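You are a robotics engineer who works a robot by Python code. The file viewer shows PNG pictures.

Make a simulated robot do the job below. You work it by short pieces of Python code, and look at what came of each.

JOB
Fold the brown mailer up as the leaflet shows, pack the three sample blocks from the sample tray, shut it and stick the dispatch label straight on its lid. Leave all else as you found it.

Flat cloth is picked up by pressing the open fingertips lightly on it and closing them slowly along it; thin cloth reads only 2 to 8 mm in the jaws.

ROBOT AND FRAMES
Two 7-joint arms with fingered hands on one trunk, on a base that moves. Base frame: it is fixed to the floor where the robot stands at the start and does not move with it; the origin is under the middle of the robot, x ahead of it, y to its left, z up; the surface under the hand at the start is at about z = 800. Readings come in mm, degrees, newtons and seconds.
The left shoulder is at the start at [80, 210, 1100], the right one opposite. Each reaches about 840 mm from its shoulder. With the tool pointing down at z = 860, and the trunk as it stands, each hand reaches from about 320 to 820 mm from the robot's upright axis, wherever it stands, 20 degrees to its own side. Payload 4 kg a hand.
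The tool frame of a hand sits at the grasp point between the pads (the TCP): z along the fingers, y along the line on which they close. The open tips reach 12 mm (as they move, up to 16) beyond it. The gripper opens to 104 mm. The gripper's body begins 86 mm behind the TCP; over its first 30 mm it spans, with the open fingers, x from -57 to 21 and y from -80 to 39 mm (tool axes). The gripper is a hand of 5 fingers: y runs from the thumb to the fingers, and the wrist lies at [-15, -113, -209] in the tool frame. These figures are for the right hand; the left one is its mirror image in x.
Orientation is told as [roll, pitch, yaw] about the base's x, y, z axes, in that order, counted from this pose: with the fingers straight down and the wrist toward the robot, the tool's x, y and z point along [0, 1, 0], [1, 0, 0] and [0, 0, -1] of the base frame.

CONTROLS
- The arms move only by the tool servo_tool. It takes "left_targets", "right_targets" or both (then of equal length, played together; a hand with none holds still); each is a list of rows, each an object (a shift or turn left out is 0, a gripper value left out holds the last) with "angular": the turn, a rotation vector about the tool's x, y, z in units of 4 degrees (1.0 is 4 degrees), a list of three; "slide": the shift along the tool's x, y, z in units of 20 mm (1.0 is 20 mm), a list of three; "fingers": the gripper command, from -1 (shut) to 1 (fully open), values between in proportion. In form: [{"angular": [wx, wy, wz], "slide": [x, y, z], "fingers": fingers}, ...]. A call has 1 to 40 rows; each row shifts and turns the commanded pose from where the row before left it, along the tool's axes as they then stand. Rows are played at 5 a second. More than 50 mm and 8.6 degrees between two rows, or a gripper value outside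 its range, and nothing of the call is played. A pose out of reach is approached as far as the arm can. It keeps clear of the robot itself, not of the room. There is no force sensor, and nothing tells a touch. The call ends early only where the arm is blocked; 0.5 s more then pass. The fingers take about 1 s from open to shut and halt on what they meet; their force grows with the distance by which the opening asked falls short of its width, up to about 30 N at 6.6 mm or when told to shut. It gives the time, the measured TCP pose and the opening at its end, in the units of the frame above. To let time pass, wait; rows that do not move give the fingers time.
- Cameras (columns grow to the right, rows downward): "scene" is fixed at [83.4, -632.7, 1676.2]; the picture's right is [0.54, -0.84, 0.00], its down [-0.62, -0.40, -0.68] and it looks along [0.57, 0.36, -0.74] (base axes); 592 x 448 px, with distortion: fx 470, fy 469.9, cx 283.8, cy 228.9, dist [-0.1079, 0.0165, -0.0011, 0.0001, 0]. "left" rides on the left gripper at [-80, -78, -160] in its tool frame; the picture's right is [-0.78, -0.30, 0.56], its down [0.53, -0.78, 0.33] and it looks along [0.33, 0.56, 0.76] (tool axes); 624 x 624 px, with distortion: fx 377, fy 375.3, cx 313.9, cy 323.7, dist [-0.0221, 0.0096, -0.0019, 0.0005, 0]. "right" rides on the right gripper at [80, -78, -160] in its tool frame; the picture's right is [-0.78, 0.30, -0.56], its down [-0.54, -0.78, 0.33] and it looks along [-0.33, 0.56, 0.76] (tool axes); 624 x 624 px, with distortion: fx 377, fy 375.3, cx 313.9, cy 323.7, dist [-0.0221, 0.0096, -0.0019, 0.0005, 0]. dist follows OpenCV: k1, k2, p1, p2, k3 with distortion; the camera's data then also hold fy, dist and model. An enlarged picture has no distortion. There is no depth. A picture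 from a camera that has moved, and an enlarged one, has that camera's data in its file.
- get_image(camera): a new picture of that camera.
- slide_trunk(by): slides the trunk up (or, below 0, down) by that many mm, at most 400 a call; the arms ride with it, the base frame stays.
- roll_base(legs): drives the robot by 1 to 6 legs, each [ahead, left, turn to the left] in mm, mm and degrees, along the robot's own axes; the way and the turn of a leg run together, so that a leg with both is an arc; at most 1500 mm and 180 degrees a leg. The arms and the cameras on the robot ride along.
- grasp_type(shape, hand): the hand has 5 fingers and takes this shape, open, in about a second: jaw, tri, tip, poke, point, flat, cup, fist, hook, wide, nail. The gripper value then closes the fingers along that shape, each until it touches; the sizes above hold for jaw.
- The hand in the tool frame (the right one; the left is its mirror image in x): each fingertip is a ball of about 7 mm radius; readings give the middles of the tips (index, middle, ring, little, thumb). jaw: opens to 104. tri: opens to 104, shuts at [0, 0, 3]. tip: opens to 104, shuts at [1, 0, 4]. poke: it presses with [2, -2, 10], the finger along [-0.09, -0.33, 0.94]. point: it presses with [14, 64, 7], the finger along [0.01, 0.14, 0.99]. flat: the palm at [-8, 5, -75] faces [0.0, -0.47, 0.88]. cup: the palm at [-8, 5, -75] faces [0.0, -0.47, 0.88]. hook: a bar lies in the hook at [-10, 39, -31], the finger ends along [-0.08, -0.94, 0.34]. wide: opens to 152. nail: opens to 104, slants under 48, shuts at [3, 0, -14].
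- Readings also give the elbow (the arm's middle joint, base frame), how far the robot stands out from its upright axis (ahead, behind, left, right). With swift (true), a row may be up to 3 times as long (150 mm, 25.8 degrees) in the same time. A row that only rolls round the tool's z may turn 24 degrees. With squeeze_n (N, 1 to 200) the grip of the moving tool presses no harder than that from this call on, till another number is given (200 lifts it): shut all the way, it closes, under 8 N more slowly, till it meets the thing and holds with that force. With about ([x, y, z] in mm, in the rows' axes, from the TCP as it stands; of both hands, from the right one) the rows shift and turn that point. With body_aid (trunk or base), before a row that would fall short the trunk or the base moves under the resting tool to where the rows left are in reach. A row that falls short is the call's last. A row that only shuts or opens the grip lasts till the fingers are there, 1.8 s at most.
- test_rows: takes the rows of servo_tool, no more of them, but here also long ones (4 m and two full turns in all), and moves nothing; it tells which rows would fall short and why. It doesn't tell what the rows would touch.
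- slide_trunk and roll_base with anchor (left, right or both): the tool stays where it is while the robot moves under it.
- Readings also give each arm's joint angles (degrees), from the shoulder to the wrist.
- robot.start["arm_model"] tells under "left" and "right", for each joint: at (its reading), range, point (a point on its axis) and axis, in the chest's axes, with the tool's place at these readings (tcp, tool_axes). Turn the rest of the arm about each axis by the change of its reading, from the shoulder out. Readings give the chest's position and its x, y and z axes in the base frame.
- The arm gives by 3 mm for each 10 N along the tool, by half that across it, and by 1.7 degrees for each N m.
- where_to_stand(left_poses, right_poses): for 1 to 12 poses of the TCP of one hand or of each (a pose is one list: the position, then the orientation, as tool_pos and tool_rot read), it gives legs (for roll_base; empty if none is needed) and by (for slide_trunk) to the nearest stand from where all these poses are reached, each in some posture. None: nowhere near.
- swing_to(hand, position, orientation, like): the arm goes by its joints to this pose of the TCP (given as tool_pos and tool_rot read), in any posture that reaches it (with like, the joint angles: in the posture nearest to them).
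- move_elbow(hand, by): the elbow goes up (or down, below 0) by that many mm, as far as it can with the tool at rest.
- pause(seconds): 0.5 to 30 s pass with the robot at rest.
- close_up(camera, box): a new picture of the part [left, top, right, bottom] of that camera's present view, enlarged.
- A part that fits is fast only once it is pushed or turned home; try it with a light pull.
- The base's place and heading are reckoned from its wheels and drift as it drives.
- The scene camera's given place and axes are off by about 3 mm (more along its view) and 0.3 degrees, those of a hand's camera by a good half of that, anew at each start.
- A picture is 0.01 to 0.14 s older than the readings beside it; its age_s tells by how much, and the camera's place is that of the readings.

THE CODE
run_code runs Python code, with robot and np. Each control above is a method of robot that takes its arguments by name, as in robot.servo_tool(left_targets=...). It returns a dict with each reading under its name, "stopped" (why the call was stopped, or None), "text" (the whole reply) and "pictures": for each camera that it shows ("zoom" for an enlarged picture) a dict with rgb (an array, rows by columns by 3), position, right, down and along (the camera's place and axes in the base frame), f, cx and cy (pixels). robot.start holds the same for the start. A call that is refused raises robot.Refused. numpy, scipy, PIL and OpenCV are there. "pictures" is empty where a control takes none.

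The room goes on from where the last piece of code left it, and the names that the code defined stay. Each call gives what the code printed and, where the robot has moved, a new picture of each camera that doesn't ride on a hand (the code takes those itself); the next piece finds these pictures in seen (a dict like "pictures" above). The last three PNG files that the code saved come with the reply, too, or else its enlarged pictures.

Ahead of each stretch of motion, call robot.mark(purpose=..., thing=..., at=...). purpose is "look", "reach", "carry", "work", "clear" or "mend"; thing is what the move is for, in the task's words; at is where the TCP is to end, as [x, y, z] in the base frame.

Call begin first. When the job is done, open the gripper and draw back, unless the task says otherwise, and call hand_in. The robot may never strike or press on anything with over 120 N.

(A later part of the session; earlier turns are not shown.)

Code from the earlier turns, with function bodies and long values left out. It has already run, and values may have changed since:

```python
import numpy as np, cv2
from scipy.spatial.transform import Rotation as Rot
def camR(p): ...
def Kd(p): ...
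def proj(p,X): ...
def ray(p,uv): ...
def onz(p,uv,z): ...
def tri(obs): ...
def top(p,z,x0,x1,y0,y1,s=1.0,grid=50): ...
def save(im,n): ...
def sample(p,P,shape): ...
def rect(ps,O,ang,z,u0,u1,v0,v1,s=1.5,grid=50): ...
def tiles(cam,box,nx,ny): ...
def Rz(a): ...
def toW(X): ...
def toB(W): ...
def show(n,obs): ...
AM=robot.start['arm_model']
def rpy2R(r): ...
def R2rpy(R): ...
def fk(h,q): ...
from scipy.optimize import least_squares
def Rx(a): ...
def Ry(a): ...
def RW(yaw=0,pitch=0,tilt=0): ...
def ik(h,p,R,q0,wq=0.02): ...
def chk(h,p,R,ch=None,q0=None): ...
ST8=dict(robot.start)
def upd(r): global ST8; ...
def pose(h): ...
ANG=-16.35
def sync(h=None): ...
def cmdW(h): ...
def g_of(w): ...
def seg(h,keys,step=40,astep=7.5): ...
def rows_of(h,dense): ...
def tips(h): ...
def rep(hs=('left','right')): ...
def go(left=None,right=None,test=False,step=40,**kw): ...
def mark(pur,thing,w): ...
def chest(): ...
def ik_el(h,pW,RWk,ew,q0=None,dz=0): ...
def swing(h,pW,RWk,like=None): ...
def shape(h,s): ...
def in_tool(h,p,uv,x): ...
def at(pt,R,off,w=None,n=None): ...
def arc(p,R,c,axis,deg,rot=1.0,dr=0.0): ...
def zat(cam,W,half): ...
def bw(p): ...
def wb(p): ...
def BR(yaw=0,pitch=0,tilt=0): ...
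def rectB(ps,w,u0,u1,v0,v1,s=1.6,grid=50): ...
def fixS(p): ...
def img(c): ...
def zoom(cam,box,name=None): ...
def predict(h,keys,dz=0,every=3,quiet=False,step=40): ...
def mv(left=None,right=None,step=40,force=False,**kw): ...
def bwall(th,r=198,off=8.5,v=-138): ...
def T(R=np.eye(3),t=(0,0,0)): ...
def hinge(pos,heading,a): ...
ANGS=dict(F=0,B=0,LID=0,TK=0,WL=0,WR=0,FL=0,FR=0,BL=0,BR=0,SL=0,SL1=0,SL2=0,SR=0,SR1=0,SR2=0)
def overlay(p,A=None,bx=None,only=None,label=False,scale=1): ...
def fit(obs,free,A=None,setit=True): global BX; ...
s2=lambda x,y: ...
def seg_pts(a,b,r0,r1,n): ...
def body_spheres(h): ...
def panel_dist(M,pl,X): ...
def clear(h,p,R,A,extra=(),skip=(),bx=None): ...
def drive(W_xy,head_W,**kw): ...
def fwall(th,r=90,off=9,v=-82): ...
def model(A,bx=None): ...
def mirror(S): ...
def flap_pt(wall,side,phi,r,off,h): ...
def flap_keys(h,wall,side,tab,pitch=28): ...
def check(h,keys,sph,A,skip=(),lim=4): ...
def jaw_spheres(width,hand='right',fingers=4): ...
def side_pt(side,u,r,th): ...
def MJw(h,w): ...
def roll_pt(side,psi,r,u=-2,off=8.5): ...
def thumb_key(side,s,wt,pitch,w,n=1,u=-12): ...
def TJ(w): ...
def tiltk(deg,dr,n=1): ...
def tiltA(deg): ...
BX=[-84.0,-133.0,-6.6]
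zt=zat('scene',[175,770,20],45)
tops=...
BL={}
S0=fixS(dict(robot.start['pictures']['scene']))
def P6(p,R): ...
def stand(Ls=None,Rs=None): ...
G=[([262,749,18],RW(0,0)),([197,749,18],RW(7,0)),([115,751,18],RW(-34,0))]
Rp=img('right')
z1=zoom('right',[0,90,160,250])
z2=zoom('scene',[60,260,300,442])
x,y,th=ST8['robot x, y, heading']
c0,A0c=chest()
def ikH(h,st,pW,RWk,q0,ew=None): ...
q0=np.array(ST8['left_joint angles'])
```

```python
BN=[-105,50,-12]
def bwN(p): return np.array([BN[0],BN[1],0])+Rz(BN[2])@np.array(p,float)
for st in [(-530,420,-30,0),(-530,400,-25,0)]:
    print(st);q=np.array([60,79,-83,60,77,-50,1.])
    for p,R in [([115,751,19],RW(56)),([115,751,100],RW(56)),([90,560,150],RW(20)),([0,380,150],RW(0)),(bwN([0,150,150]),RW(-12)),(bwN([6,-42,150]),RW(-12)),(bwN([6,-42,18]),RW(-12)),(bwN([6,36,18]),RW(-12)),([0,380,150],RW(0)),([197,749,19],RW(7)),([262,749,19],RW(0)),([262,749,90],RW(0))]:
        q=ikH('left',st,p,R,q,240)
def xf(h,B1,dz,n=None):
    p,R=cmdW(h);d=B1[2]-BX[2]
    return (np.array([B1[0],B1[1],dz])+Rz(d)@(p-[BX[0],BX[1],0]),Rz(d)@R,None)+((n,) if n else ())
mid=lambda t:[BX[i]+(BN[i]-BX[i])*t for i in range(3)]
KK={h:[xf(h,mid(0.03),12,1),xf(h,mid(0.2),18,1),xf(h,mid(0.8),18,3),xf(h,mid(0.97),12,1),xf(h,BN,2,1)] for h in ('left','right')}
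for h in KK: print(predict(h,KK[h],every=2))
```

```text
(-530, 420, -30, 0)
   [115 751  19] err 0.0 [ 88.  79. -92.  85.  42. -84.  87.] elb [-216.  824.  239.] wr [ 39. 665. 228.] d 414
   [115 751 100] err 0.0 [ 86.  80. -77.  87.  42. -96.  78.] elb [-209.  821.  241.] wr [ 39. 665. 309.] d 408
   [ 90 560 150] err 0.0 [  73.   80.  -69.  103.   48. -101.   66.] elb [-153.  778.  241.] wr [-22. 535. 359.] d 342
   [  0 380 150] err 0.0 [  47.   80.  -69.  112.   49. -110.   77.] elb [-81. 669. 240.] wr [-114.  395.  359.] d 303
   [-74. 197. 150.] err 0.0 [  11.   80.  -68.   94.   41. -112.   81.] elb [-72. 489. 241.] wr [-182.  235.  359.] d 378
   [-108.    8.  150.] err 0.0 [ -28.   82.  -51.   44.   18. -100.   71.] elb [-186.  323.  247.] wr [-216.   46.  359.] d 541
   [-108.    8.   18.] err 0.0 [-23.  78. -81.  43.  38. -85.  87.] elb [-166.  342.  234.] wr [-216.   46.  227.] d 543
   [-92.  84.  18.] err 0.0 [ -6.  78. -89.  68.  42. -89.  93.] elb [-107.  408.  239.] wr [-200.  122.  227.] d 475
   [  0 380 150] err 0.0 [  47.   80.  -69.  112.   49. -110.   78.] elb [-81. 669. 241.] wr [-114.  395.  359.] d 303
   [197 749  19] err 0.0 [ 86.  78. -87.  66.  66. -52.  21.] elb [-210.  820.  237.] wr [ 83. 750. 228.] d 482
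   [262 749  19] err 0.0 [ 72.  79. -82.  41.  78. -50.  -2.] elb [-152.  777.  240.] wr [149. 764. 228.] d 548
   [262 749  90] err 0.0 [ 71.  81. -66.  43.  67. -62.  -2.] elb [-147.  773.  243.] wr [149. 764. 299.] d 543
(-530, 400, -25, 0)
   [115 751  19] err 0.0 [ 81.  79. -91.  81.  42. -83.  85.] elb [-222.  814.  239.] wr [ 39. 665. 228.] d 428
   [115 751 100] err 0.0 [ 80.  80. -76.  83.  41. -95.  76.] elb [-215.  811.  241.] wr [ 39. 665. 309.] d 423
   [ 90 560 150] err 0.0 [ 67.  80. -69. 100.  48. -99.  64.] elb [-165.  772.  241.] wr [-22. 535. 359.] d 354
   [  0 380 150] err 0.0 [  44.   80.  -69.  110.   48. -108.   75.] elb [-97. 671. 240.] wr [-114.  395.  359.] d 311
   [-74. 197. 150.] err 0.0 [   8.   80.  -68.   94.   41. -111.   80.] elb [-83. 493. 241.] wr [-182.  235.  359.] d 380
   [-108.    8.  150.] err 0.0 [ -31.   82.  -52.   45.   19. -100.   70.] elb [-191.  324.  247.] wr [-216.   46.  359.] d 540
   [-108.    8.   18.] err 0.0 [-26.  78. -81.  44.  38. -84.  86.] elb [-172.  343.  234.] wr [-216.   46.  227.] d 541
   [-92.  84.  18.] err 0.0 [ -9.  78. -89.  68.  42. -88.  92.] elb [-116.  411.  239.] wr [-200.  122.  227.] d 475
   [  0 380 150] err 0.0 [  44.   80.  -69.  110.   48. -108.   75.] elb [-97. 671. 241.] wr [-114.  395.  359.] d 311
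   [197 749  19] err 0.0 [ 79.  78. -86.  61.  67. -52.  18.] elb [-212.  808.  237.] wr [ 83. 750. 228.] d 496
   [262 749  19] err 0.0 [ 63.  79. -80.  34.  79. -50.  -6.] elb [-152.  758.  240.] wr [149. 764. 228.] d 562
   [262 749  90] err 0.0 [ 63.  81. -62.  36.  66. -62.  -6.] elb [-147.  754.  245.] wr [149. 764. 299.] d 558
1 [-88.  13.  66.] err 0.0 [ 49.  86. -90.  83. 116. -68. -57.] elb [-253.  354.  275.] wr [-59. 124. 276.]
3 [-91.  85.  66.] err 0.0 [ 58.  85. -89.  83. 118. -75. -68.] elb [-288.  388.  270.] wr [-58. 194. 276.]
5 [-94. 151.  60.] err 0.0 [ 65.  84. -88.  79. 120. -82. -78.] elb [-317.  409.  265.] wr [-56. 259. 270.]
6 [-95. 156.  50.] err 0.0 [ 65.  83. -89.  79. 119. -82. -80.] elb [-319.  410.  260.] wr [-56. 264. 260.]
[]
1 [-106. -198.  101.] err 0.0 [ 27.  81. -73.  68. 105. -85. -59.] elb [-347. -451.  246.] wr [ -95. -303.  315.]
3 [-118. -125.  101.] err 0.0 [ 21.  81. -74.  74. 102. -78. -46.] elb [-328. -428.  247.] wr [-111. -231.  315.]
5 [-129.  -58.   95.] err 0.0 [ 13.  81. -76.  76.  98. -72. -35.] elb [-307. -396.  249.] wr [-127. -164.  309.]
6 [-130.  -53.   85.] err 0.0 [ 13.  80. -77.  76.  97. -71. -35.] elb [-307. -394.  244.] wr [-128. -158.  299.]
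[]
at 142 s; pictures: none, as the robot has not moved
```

```python
mark('carry','brown mailer (nearer to the sample tray)',KK['left'][-1][0])
mv(left=KK['left'],right=KK['right'])
BX=list(BN);ANGS.update(SL=90,SL1=90,SL2=90,BL=88,FL=90)
pl,Rl=cmdW('left');pr,Rr=cmdW('right')
mark('clear','brown mailer',pl+[0,0,12])
mv(left=[(pl+[0,0,2],Rl,40,2),(pl+[0,0,12],Rl,44,1)],right=[(pr+[0,0,1],Rr,36,2),(pr+[0,0,8],Rr,40,1)])
ps=zat('scene',[-105,50,90],110);Lp=img('left');Rp=img('right')
save(overlay(ps,scale=2),'a.png');save(overlay(Lp,scale=2),'b.png');save(overlay(Rp,scale=2),'c.png')
```

```text
left W [-95.8 156.2  51.2] err [-1.1  0.   0.8] [-0.2  0.1 -0.2] grip 11.1 q [ 66.  83. -89.  80. 119. -82. -80.] elb [-321.  412.  258.]
   tips [[-104.2, 146.1, 48.0], [-88.0, 141.9, 47.3], [-70.7, 138.5, 51.5], [-57.1, 135.6, 63.1], [-94.4, 163.0, 50.1]]
right W [-130.9  -51.6   88.5] err [-0.9  1.3  3.1] [0.  0.1 0. ] grip 0.8 q [ 13.  81. -78.  77.  97. -71. -34.] elb [-302. -396.  249.]
   tips [[-136.3, -44.7, 83.9], [-119.2, -46.1, 83.8], [-103.8, -50.7, 86.9], [-89.1, -53.8, 100.4], [-132.2, -63.6, 86.7]]
left W [-96.  156.6  61.2] err [-1.3  0.4 -1.2] [-0.2  0.   0.2] grip 40.6 q [ 66.  84. -88.  80. 120. -82. -79.] elb [-322.  414.  269.]
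   tips [[-107.0, 129.4, 56.9], [-91.3, 125.8, 58.4], [-75.3, 123.7, 61.5], [-60.3, 119.3, 73.2], [-89.9, 184.1, 59.4]]
right W [-129.8  -52.4   95.7] err [0.2 0.4 2.3] [-0.1  0.2  0. ] grip 33.6 q [ 13.  82. -77.  77.  98. -72. -34.] elb [-304. -399.  253.]
   tips [[-133.3, -24.9, 90.6], [-114.6, -29.0, 90.2], [-99.1, -31.4, 93.9], [-83.7, -31.9, 106.0], [-133.6, -80.7, 94.4]]
at 145 s; pictures: scene, a.png, b.png, c.png
```

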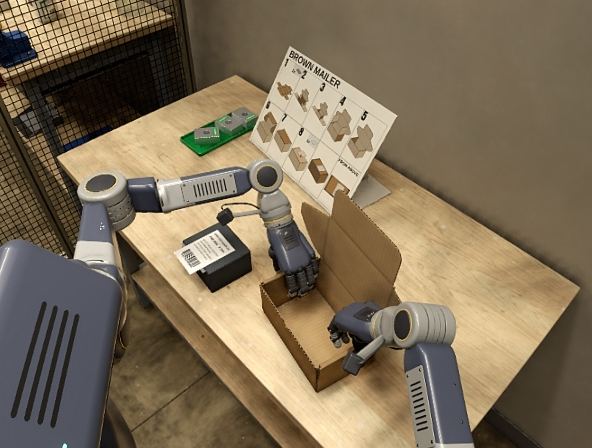

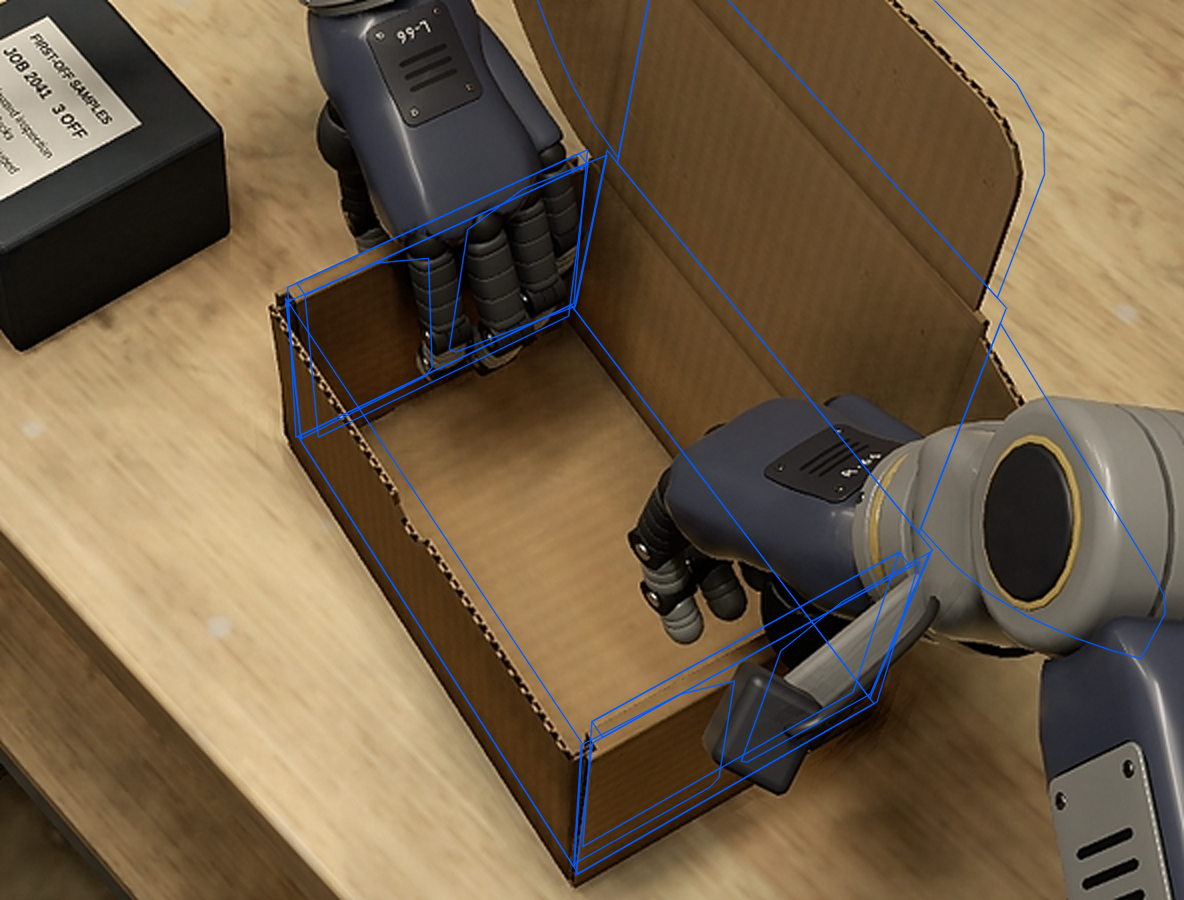

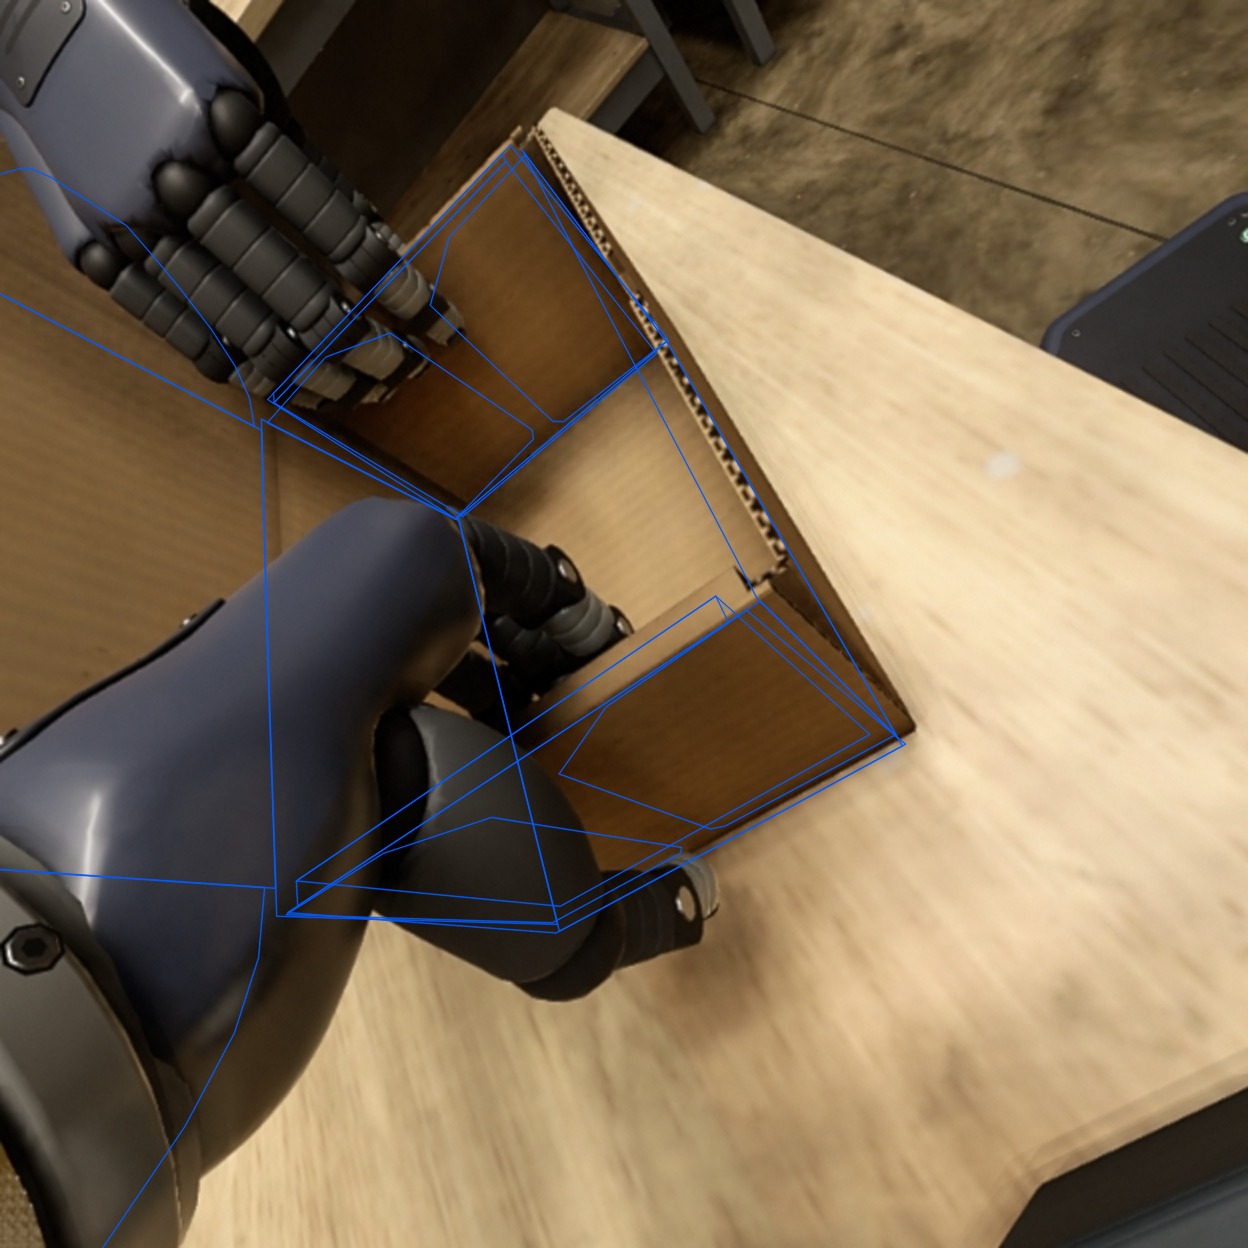

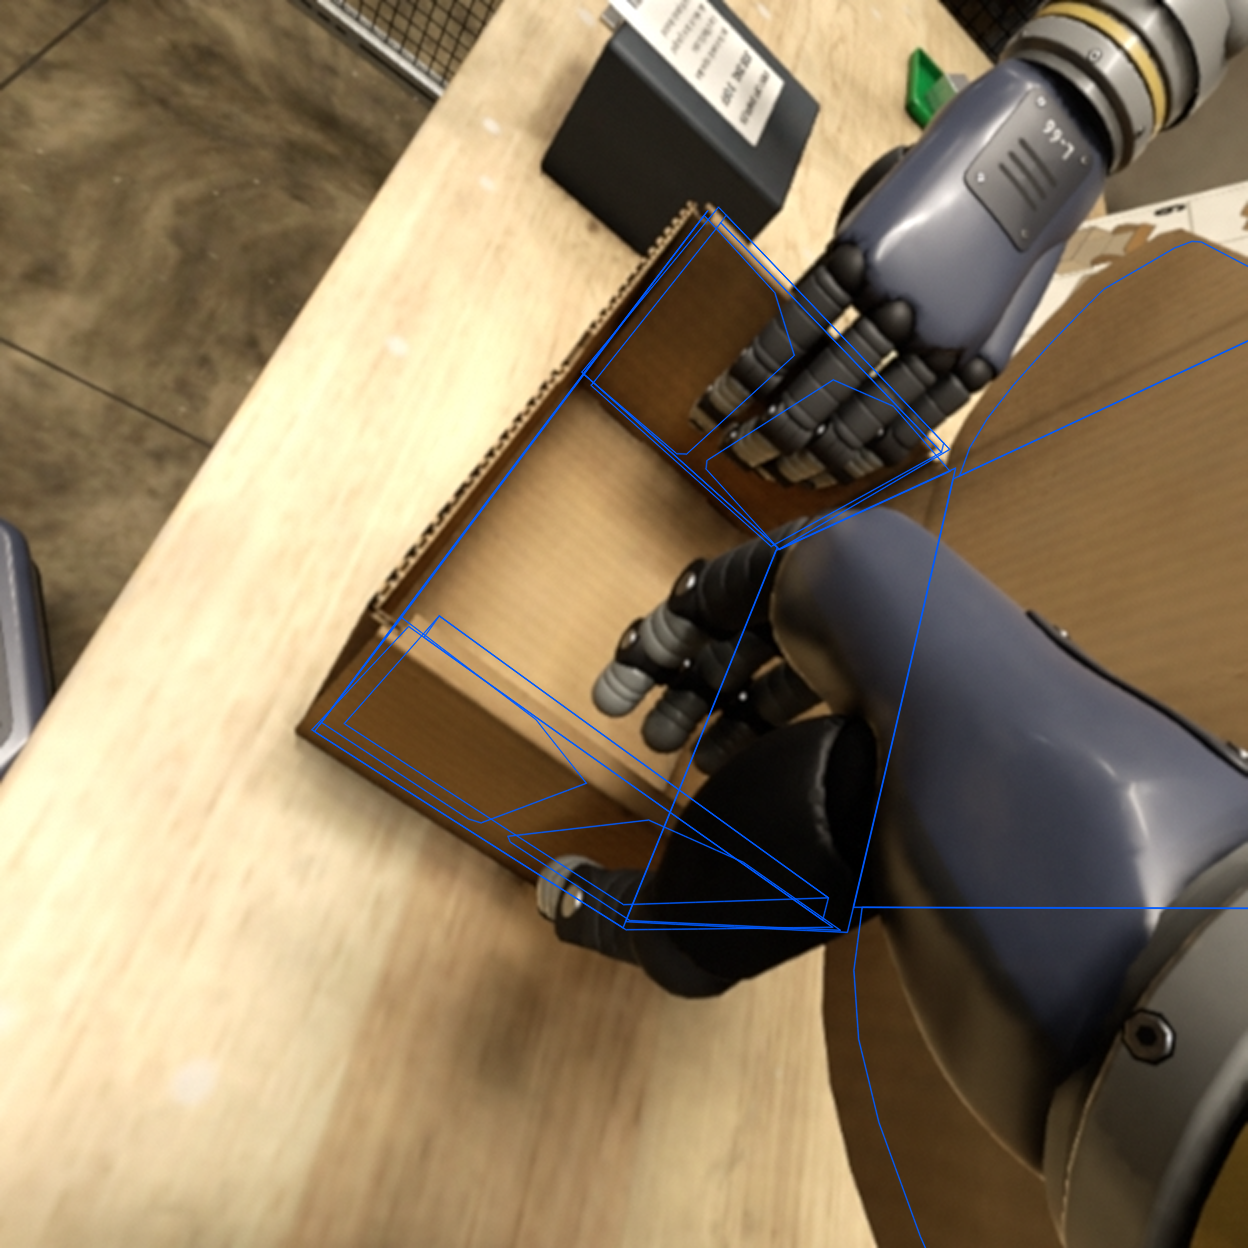

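```python
pl,Rl=cmdW('left');pr,Rr=cmdW('right')
KL=[(pl+[0,0,40],Rl,46,1),(pl+[0,2,76],Rl,50,1),([-105,195,160],RW(-80,3),55),([-120,300,175],RW(-35,8),60),([-128,390,175],RW(20,10),66)]
KR=[(pr+[0,0,38],Rr,44,1),(pr+[-12,-14,58],Rr,50,1),([-240,-200,160],RW(84,0),60),([-334,-356,155],RW(86,0),70)]
print(predict('left',KL,every=3),predict('right',KR,every=3))
check('left',KL,jaw_spheres(55,'left'),ANGS);check('right',KR,jaw_spheres(50,'right'),ANGS)
go(left=KL,right=KR,test=True);
```

```text
2 [-98. 170. 146.] err 0.0 [ 70.  92. -81.  82. 126. -86. -69.] elb [-337.  424.  305.] wr [-74. 286. 353.]
5 [-107.  210.  162.] err 0.0 [ 83.  93. -79.  90. 126. -77. -56.] elb [-402.  450.  309.] wr [-129.  335.  364.]
8 [-114.  255.  169.] err 0.0 [ 95.  93. -79.  96. 123. -68. -44.] elb [-464.  459.  312.] wr [-181.  372.  365.]
11 [-120.  300.  175.] err 0.0 [105.  95. -80. 101. 119. -59. -31.] elb [-518.  457.  322.] wr [-227.  393.  366.]
14 [-123.  334.  175.] err 0.0 [107.  80. -68. 108.  90. -69.  -4.] elb [-524.  451.  241.] wr [-259.  383.  365.]
17 [-126.  368.  175.] err 0.0 [107.  76. -64. 113.  71. -75.  17.] elb [-523.  445.  216.] wr [-273.  366.  363.]
19 [-128.  390.  175.] err 0.0 [106.  77. -65. 115.  61. -78.  32.] elb [-521.  446.  221.] wr [-272.  353.  361.]
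2 [-162.  -93.  153.] err 0.0 [ 22.  86. -72.  85. 103. -78. -31.] elb [-327. -433.  273.] wr [-159. -201.  366.]
5 [-220. -173.  158.] err 0.0 [ 40.  82. -68. 100. 107. -83. -35.] elb [-398. -497.  252.] wr [-218. -286.  368.]
8 [-278. -262.  158.] err 0.0 [ 59.  77. -65. 107. 113. -93. -45.] elb [-488. -533.  227.] wr [-273. -377.  367.]
11 [-334. -356.  155.] err 0.0 [  76.   74.  -62.  106.  118. -106.  -60.] elb [-575. -538.  208.] wr [-327. -470.  364.]
[] []
20 rows: every row is in reach
left fingertips at the last pose, as now bent (base frame): [[645.0, -97.0, 976.0], [643.0, -80.0, 977.0], [641.0, -64.0, 979.0], [640.0, -49.0, 992.0], [588.0, -95.0, 968.0]]
right fingertips at the last pose, as now bent (base frame): [[211.0, -722.0, 954.0], [229.0, -731.0, 954.0], [243.0, -735.0, 958.0], [258.0, -740.0, 970.0], [199.0, -776.0, 954.0]]
at 145 s; pictures: scene
```

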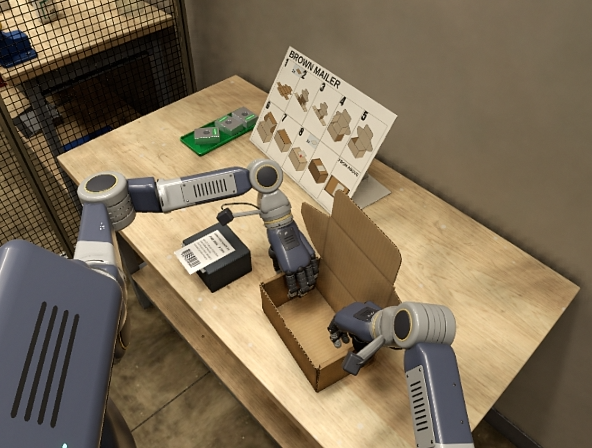

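```python
KL=[(pl+[0,0,40],Rl,46,1),(pl+[0,2,76],Rl,50,1),([-95,200,158],RW(-80,3),55),([-75,290,170],RW(-35,6),60),([-45,345,170],RW(15,8),66)]
print(predict('left',KL,every=4))
check('left',KL,jaw_spheres(55,'left'),ANGS,lim=15)
mark('clear','brown mailer',KL[-1][0])
mv(left=KL,right=KR)
ps=zat('scene',[-105,50,110],120)
save(overlay(ps,scale=2),'a.png')
z1=zat('scene',bw([0,100,20]),35);save(cv2.resize(z1['rgb'],None,fx=2,fy=2,interpolation=cv2.INTER_CUBIC),'b.png')
```

```text
3 [-95. 186. 151.] err 0.0 [ 74.  92. -80.  83. 126. -83. -65.] elb [-354.  433.  306.] wr [-86. 307. 357.]
7 [-86. 239. 163.] err 0.0 [ 86.  94. -80.  89. 123. -71. -48.] elb [-418.  453.  314.] wr [-137.  358.  363.]
11 [-75. 290. 170.] err 0.0 [ 95.  97. -83.  94. 117. -58. -28.] elb [-465.  458.  334.] wr [-177.  380.  366.]
15 [-58. 321. 170.] err 0.0 [ 98. 109. -91. 101.  99. -42.  12.] elb [-478.  444.  396.] wr [-194.  351.  364.]
18 [-45. 345. 170.] err 0.0 [ 93. 116. -97. 103.  80. -43.  50.] elb [-458.  428.  432.] wr [-186.  323.  361.]
[]
left W [-45.4 344.7 170.4] err [-0.4 -0.3  0.4] [ 0.  -0.  -0.2] grip 64.8 q [ 94. 103. -87. 103.  73. -55.  46.] elb [-458.  451.  365.]
   tips [[-5.2, 349.1, 172.7], [-9.4, 366.1, 172.1], [-14.5, 381.0, 176.0], [-17.3, 396.0, 187.4], [-84.9, 333.9, 161.8]]
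right W [-334.  -356.1  158.2] err [ 0.  -0.1  3.2] [0.3 0.4 0.1] grip 70.2 q [  78.   79.  -66.  106.  121. -102.  -61.] elb [-587. -548.  233.]
   tips [[-336.8, -314.5, 154.6], [-320.8, -315.2, 154.2], [-303.2, -316.8, 158.4], [-289.0, -316.3, 171.0], [-336.6, -398.8, 155.2]]
at 149 s; pictures: scene, a.png, b.png
```

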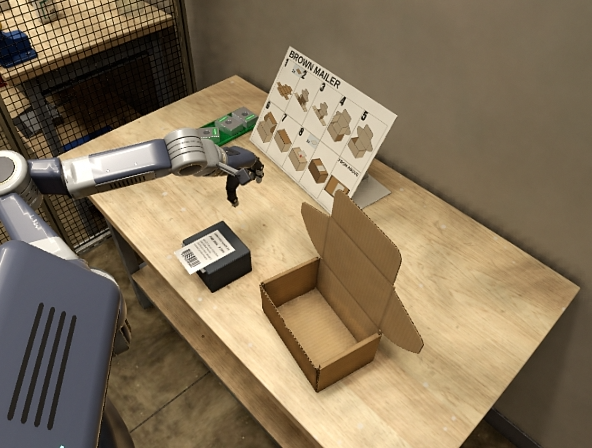

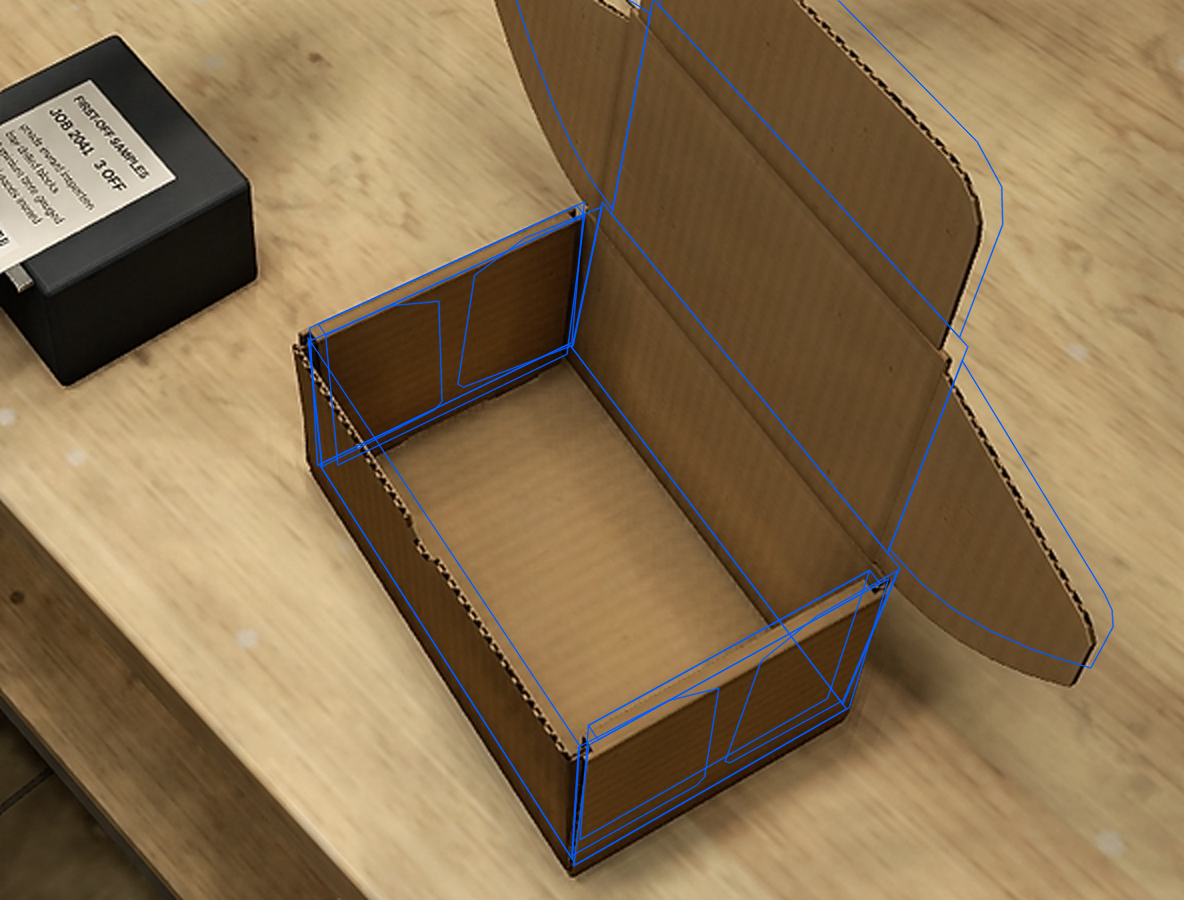

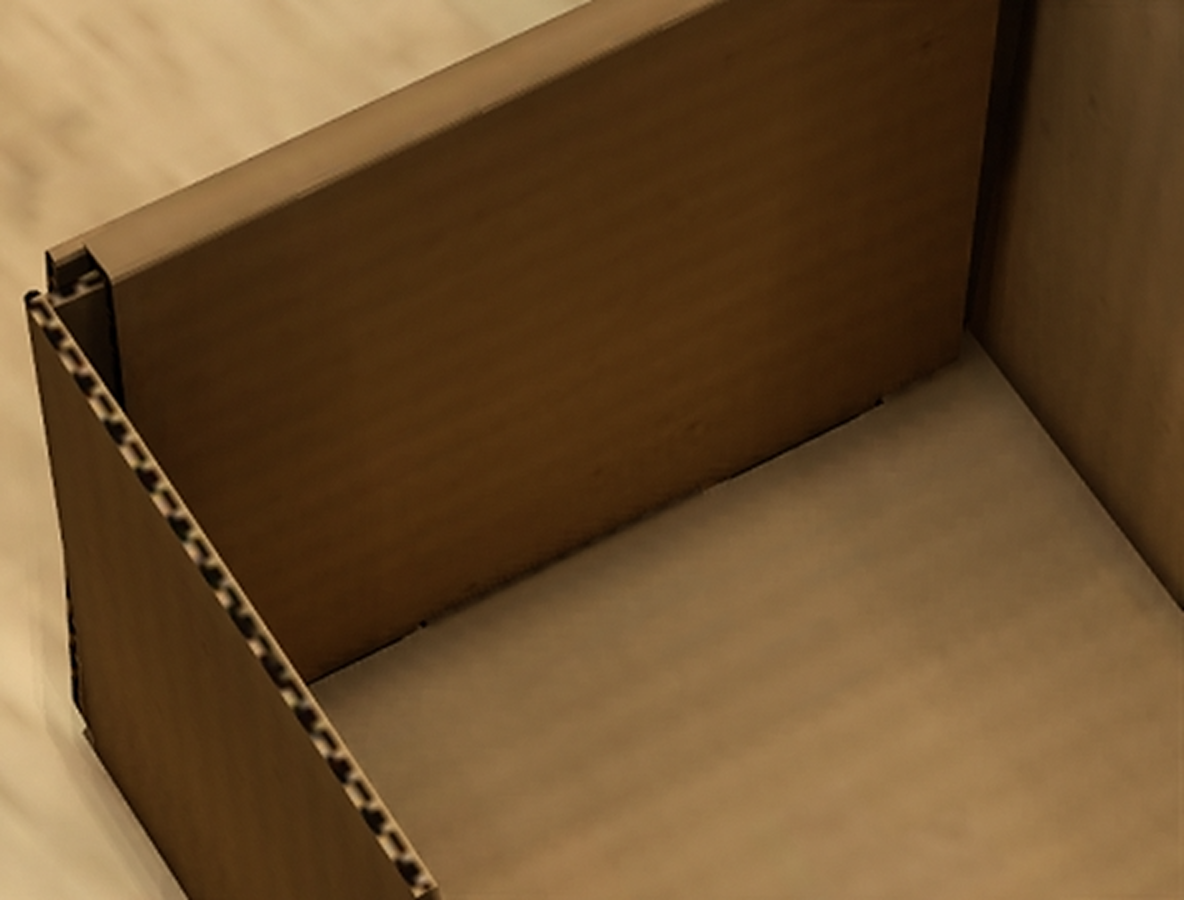

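```python
obs=[(ps,'base',3,s2(312,468)),(ps,'base',0,s2(572,875)),(ps,'base',1,s2(842,720)),(ps,'F',1,s2(297,348)),(ps,'F',2,s2(571,757)),(ps,'LID',1,s2(948,355)),(ps,'LID',2,s2(636,8)),(ps,'B',2,s2(588,212)),(ps,'B',1,s2(885,578))]
fit(obs,['u','v','th','B','F','LID'])
zd=zat('scene',[-165,335,60],48);save(cv2.resize(zd['rgb'],None,fx=2,fy=2,interpolation=cv2.INTER_CUBIC),'a.png')
Lp=img('left');save(Lp['rgb'],'b.png')
save(overlay(zat('scene',[-105,50,150],130),scale=2),'c.png')
```

```text
{'u': np.float64(-109.3), 'v': np.float64(49.0), 'th': np.float64(-11.8), 'B': np.float64(87.1), 'F': np.float64(87.3), 'LID': np.float64(-0.9)} res mm [1.6 1.1 1.9 0.5 0.4 1.8 0.3 0.3 0.6]
at 149 s; pictures: a.png, b.png, c.png
```

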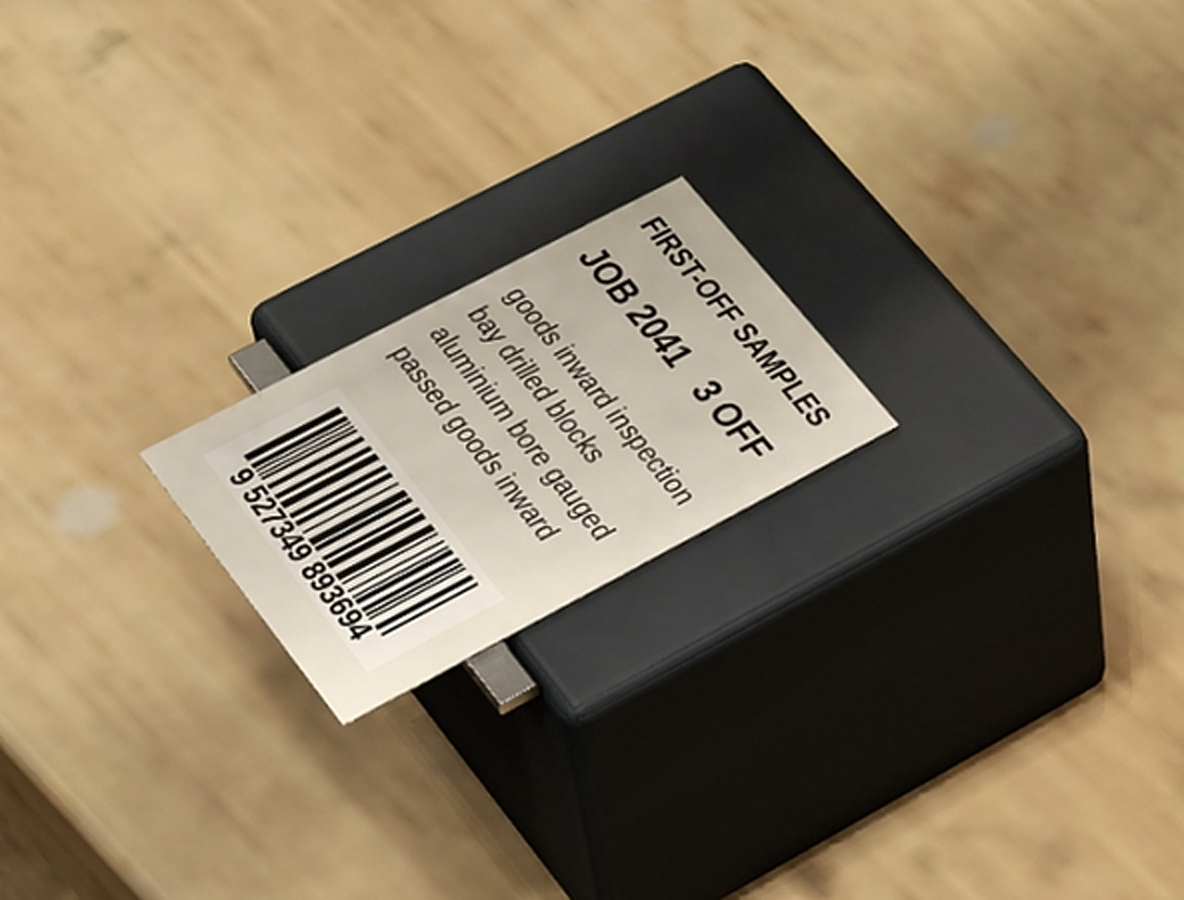

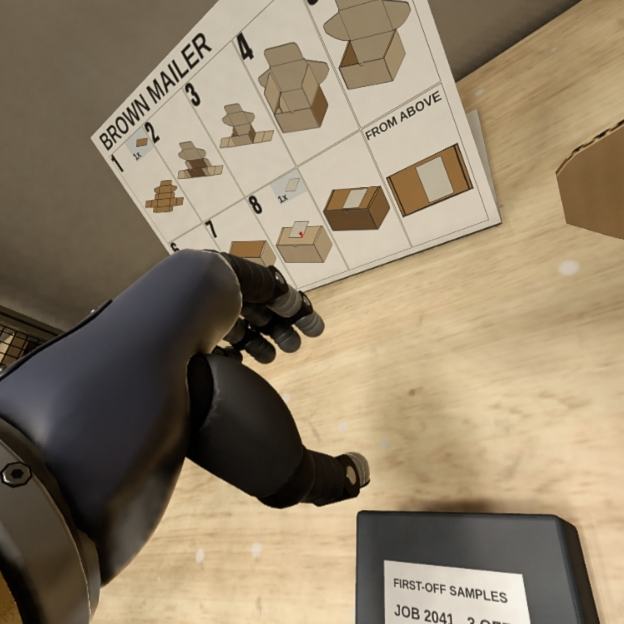

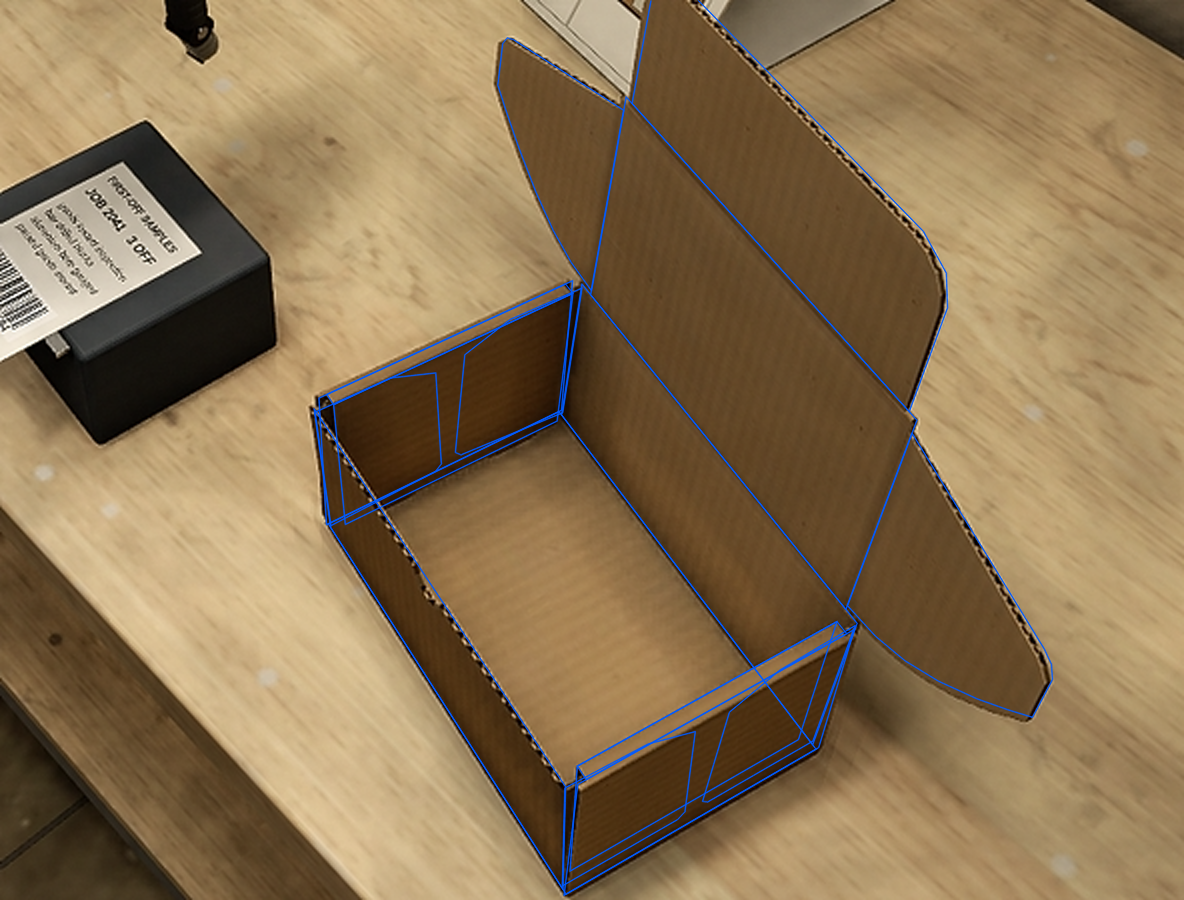

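```python
zf=zoom('left',[370,115,490,235]);save(cv2.resize(zf['rgb'],None,fx=2,fy=2,interpolation=cv2.INTER_CUBIC),'a.png')
zg=zoom('left',[260,160,400,300]);save(cv2.resize(zg['rgb'],None,fx=2,fy=2,interpolation=cv2.INTER_CUBIC),'b.png')
zh=zoom('left',[340,364,600,624]);save(cv2.resize(zh['rgb'],None,fx=2,fy=2,interpolation=cv2.INTER_CUBIC),'c.png')
LABS=[s2(*q) for q in [(140,453),(682,176),(899,427),(344,725)]]
for w in (77,79,81):
    P=np.array([toW(x) for x in onz(zd,LABS,800+w)]);e=np.roll(P,-1,0)-P
    print(w,P[:,:2].round(1).tolist(),np.linalg.norm(e,axis=1).round(1),np.degrees(np.arctan2(e[:,1],e[:,0])).round(1))
```

```text
77 [[-233.6, 376.3], [-120.7, 365.8], [-128.1, 290.0], [-240.7, 300.9]] [113.4  76.2 113.2  75.7] [ -5.3 -95.6 174.4  84.6]
79 [[-234.2, 374.7], [-121.6, 364.2], [-129.0, 288.6], [-241.4, 299.5]] [113.1  76.  112.9  75.5] [ -5.3 -95.6 174.4  84.6]
81 [[-234.9, 373.1], [-122.6, 362.6], [-129.9, 287.1], [-242.0, 298.0]] [112.8  75.8 112.6  75.4] [ -5.3 -95.6 174.4  84.6]
at 149 s; pictures: a.png, b.png, c.png
```

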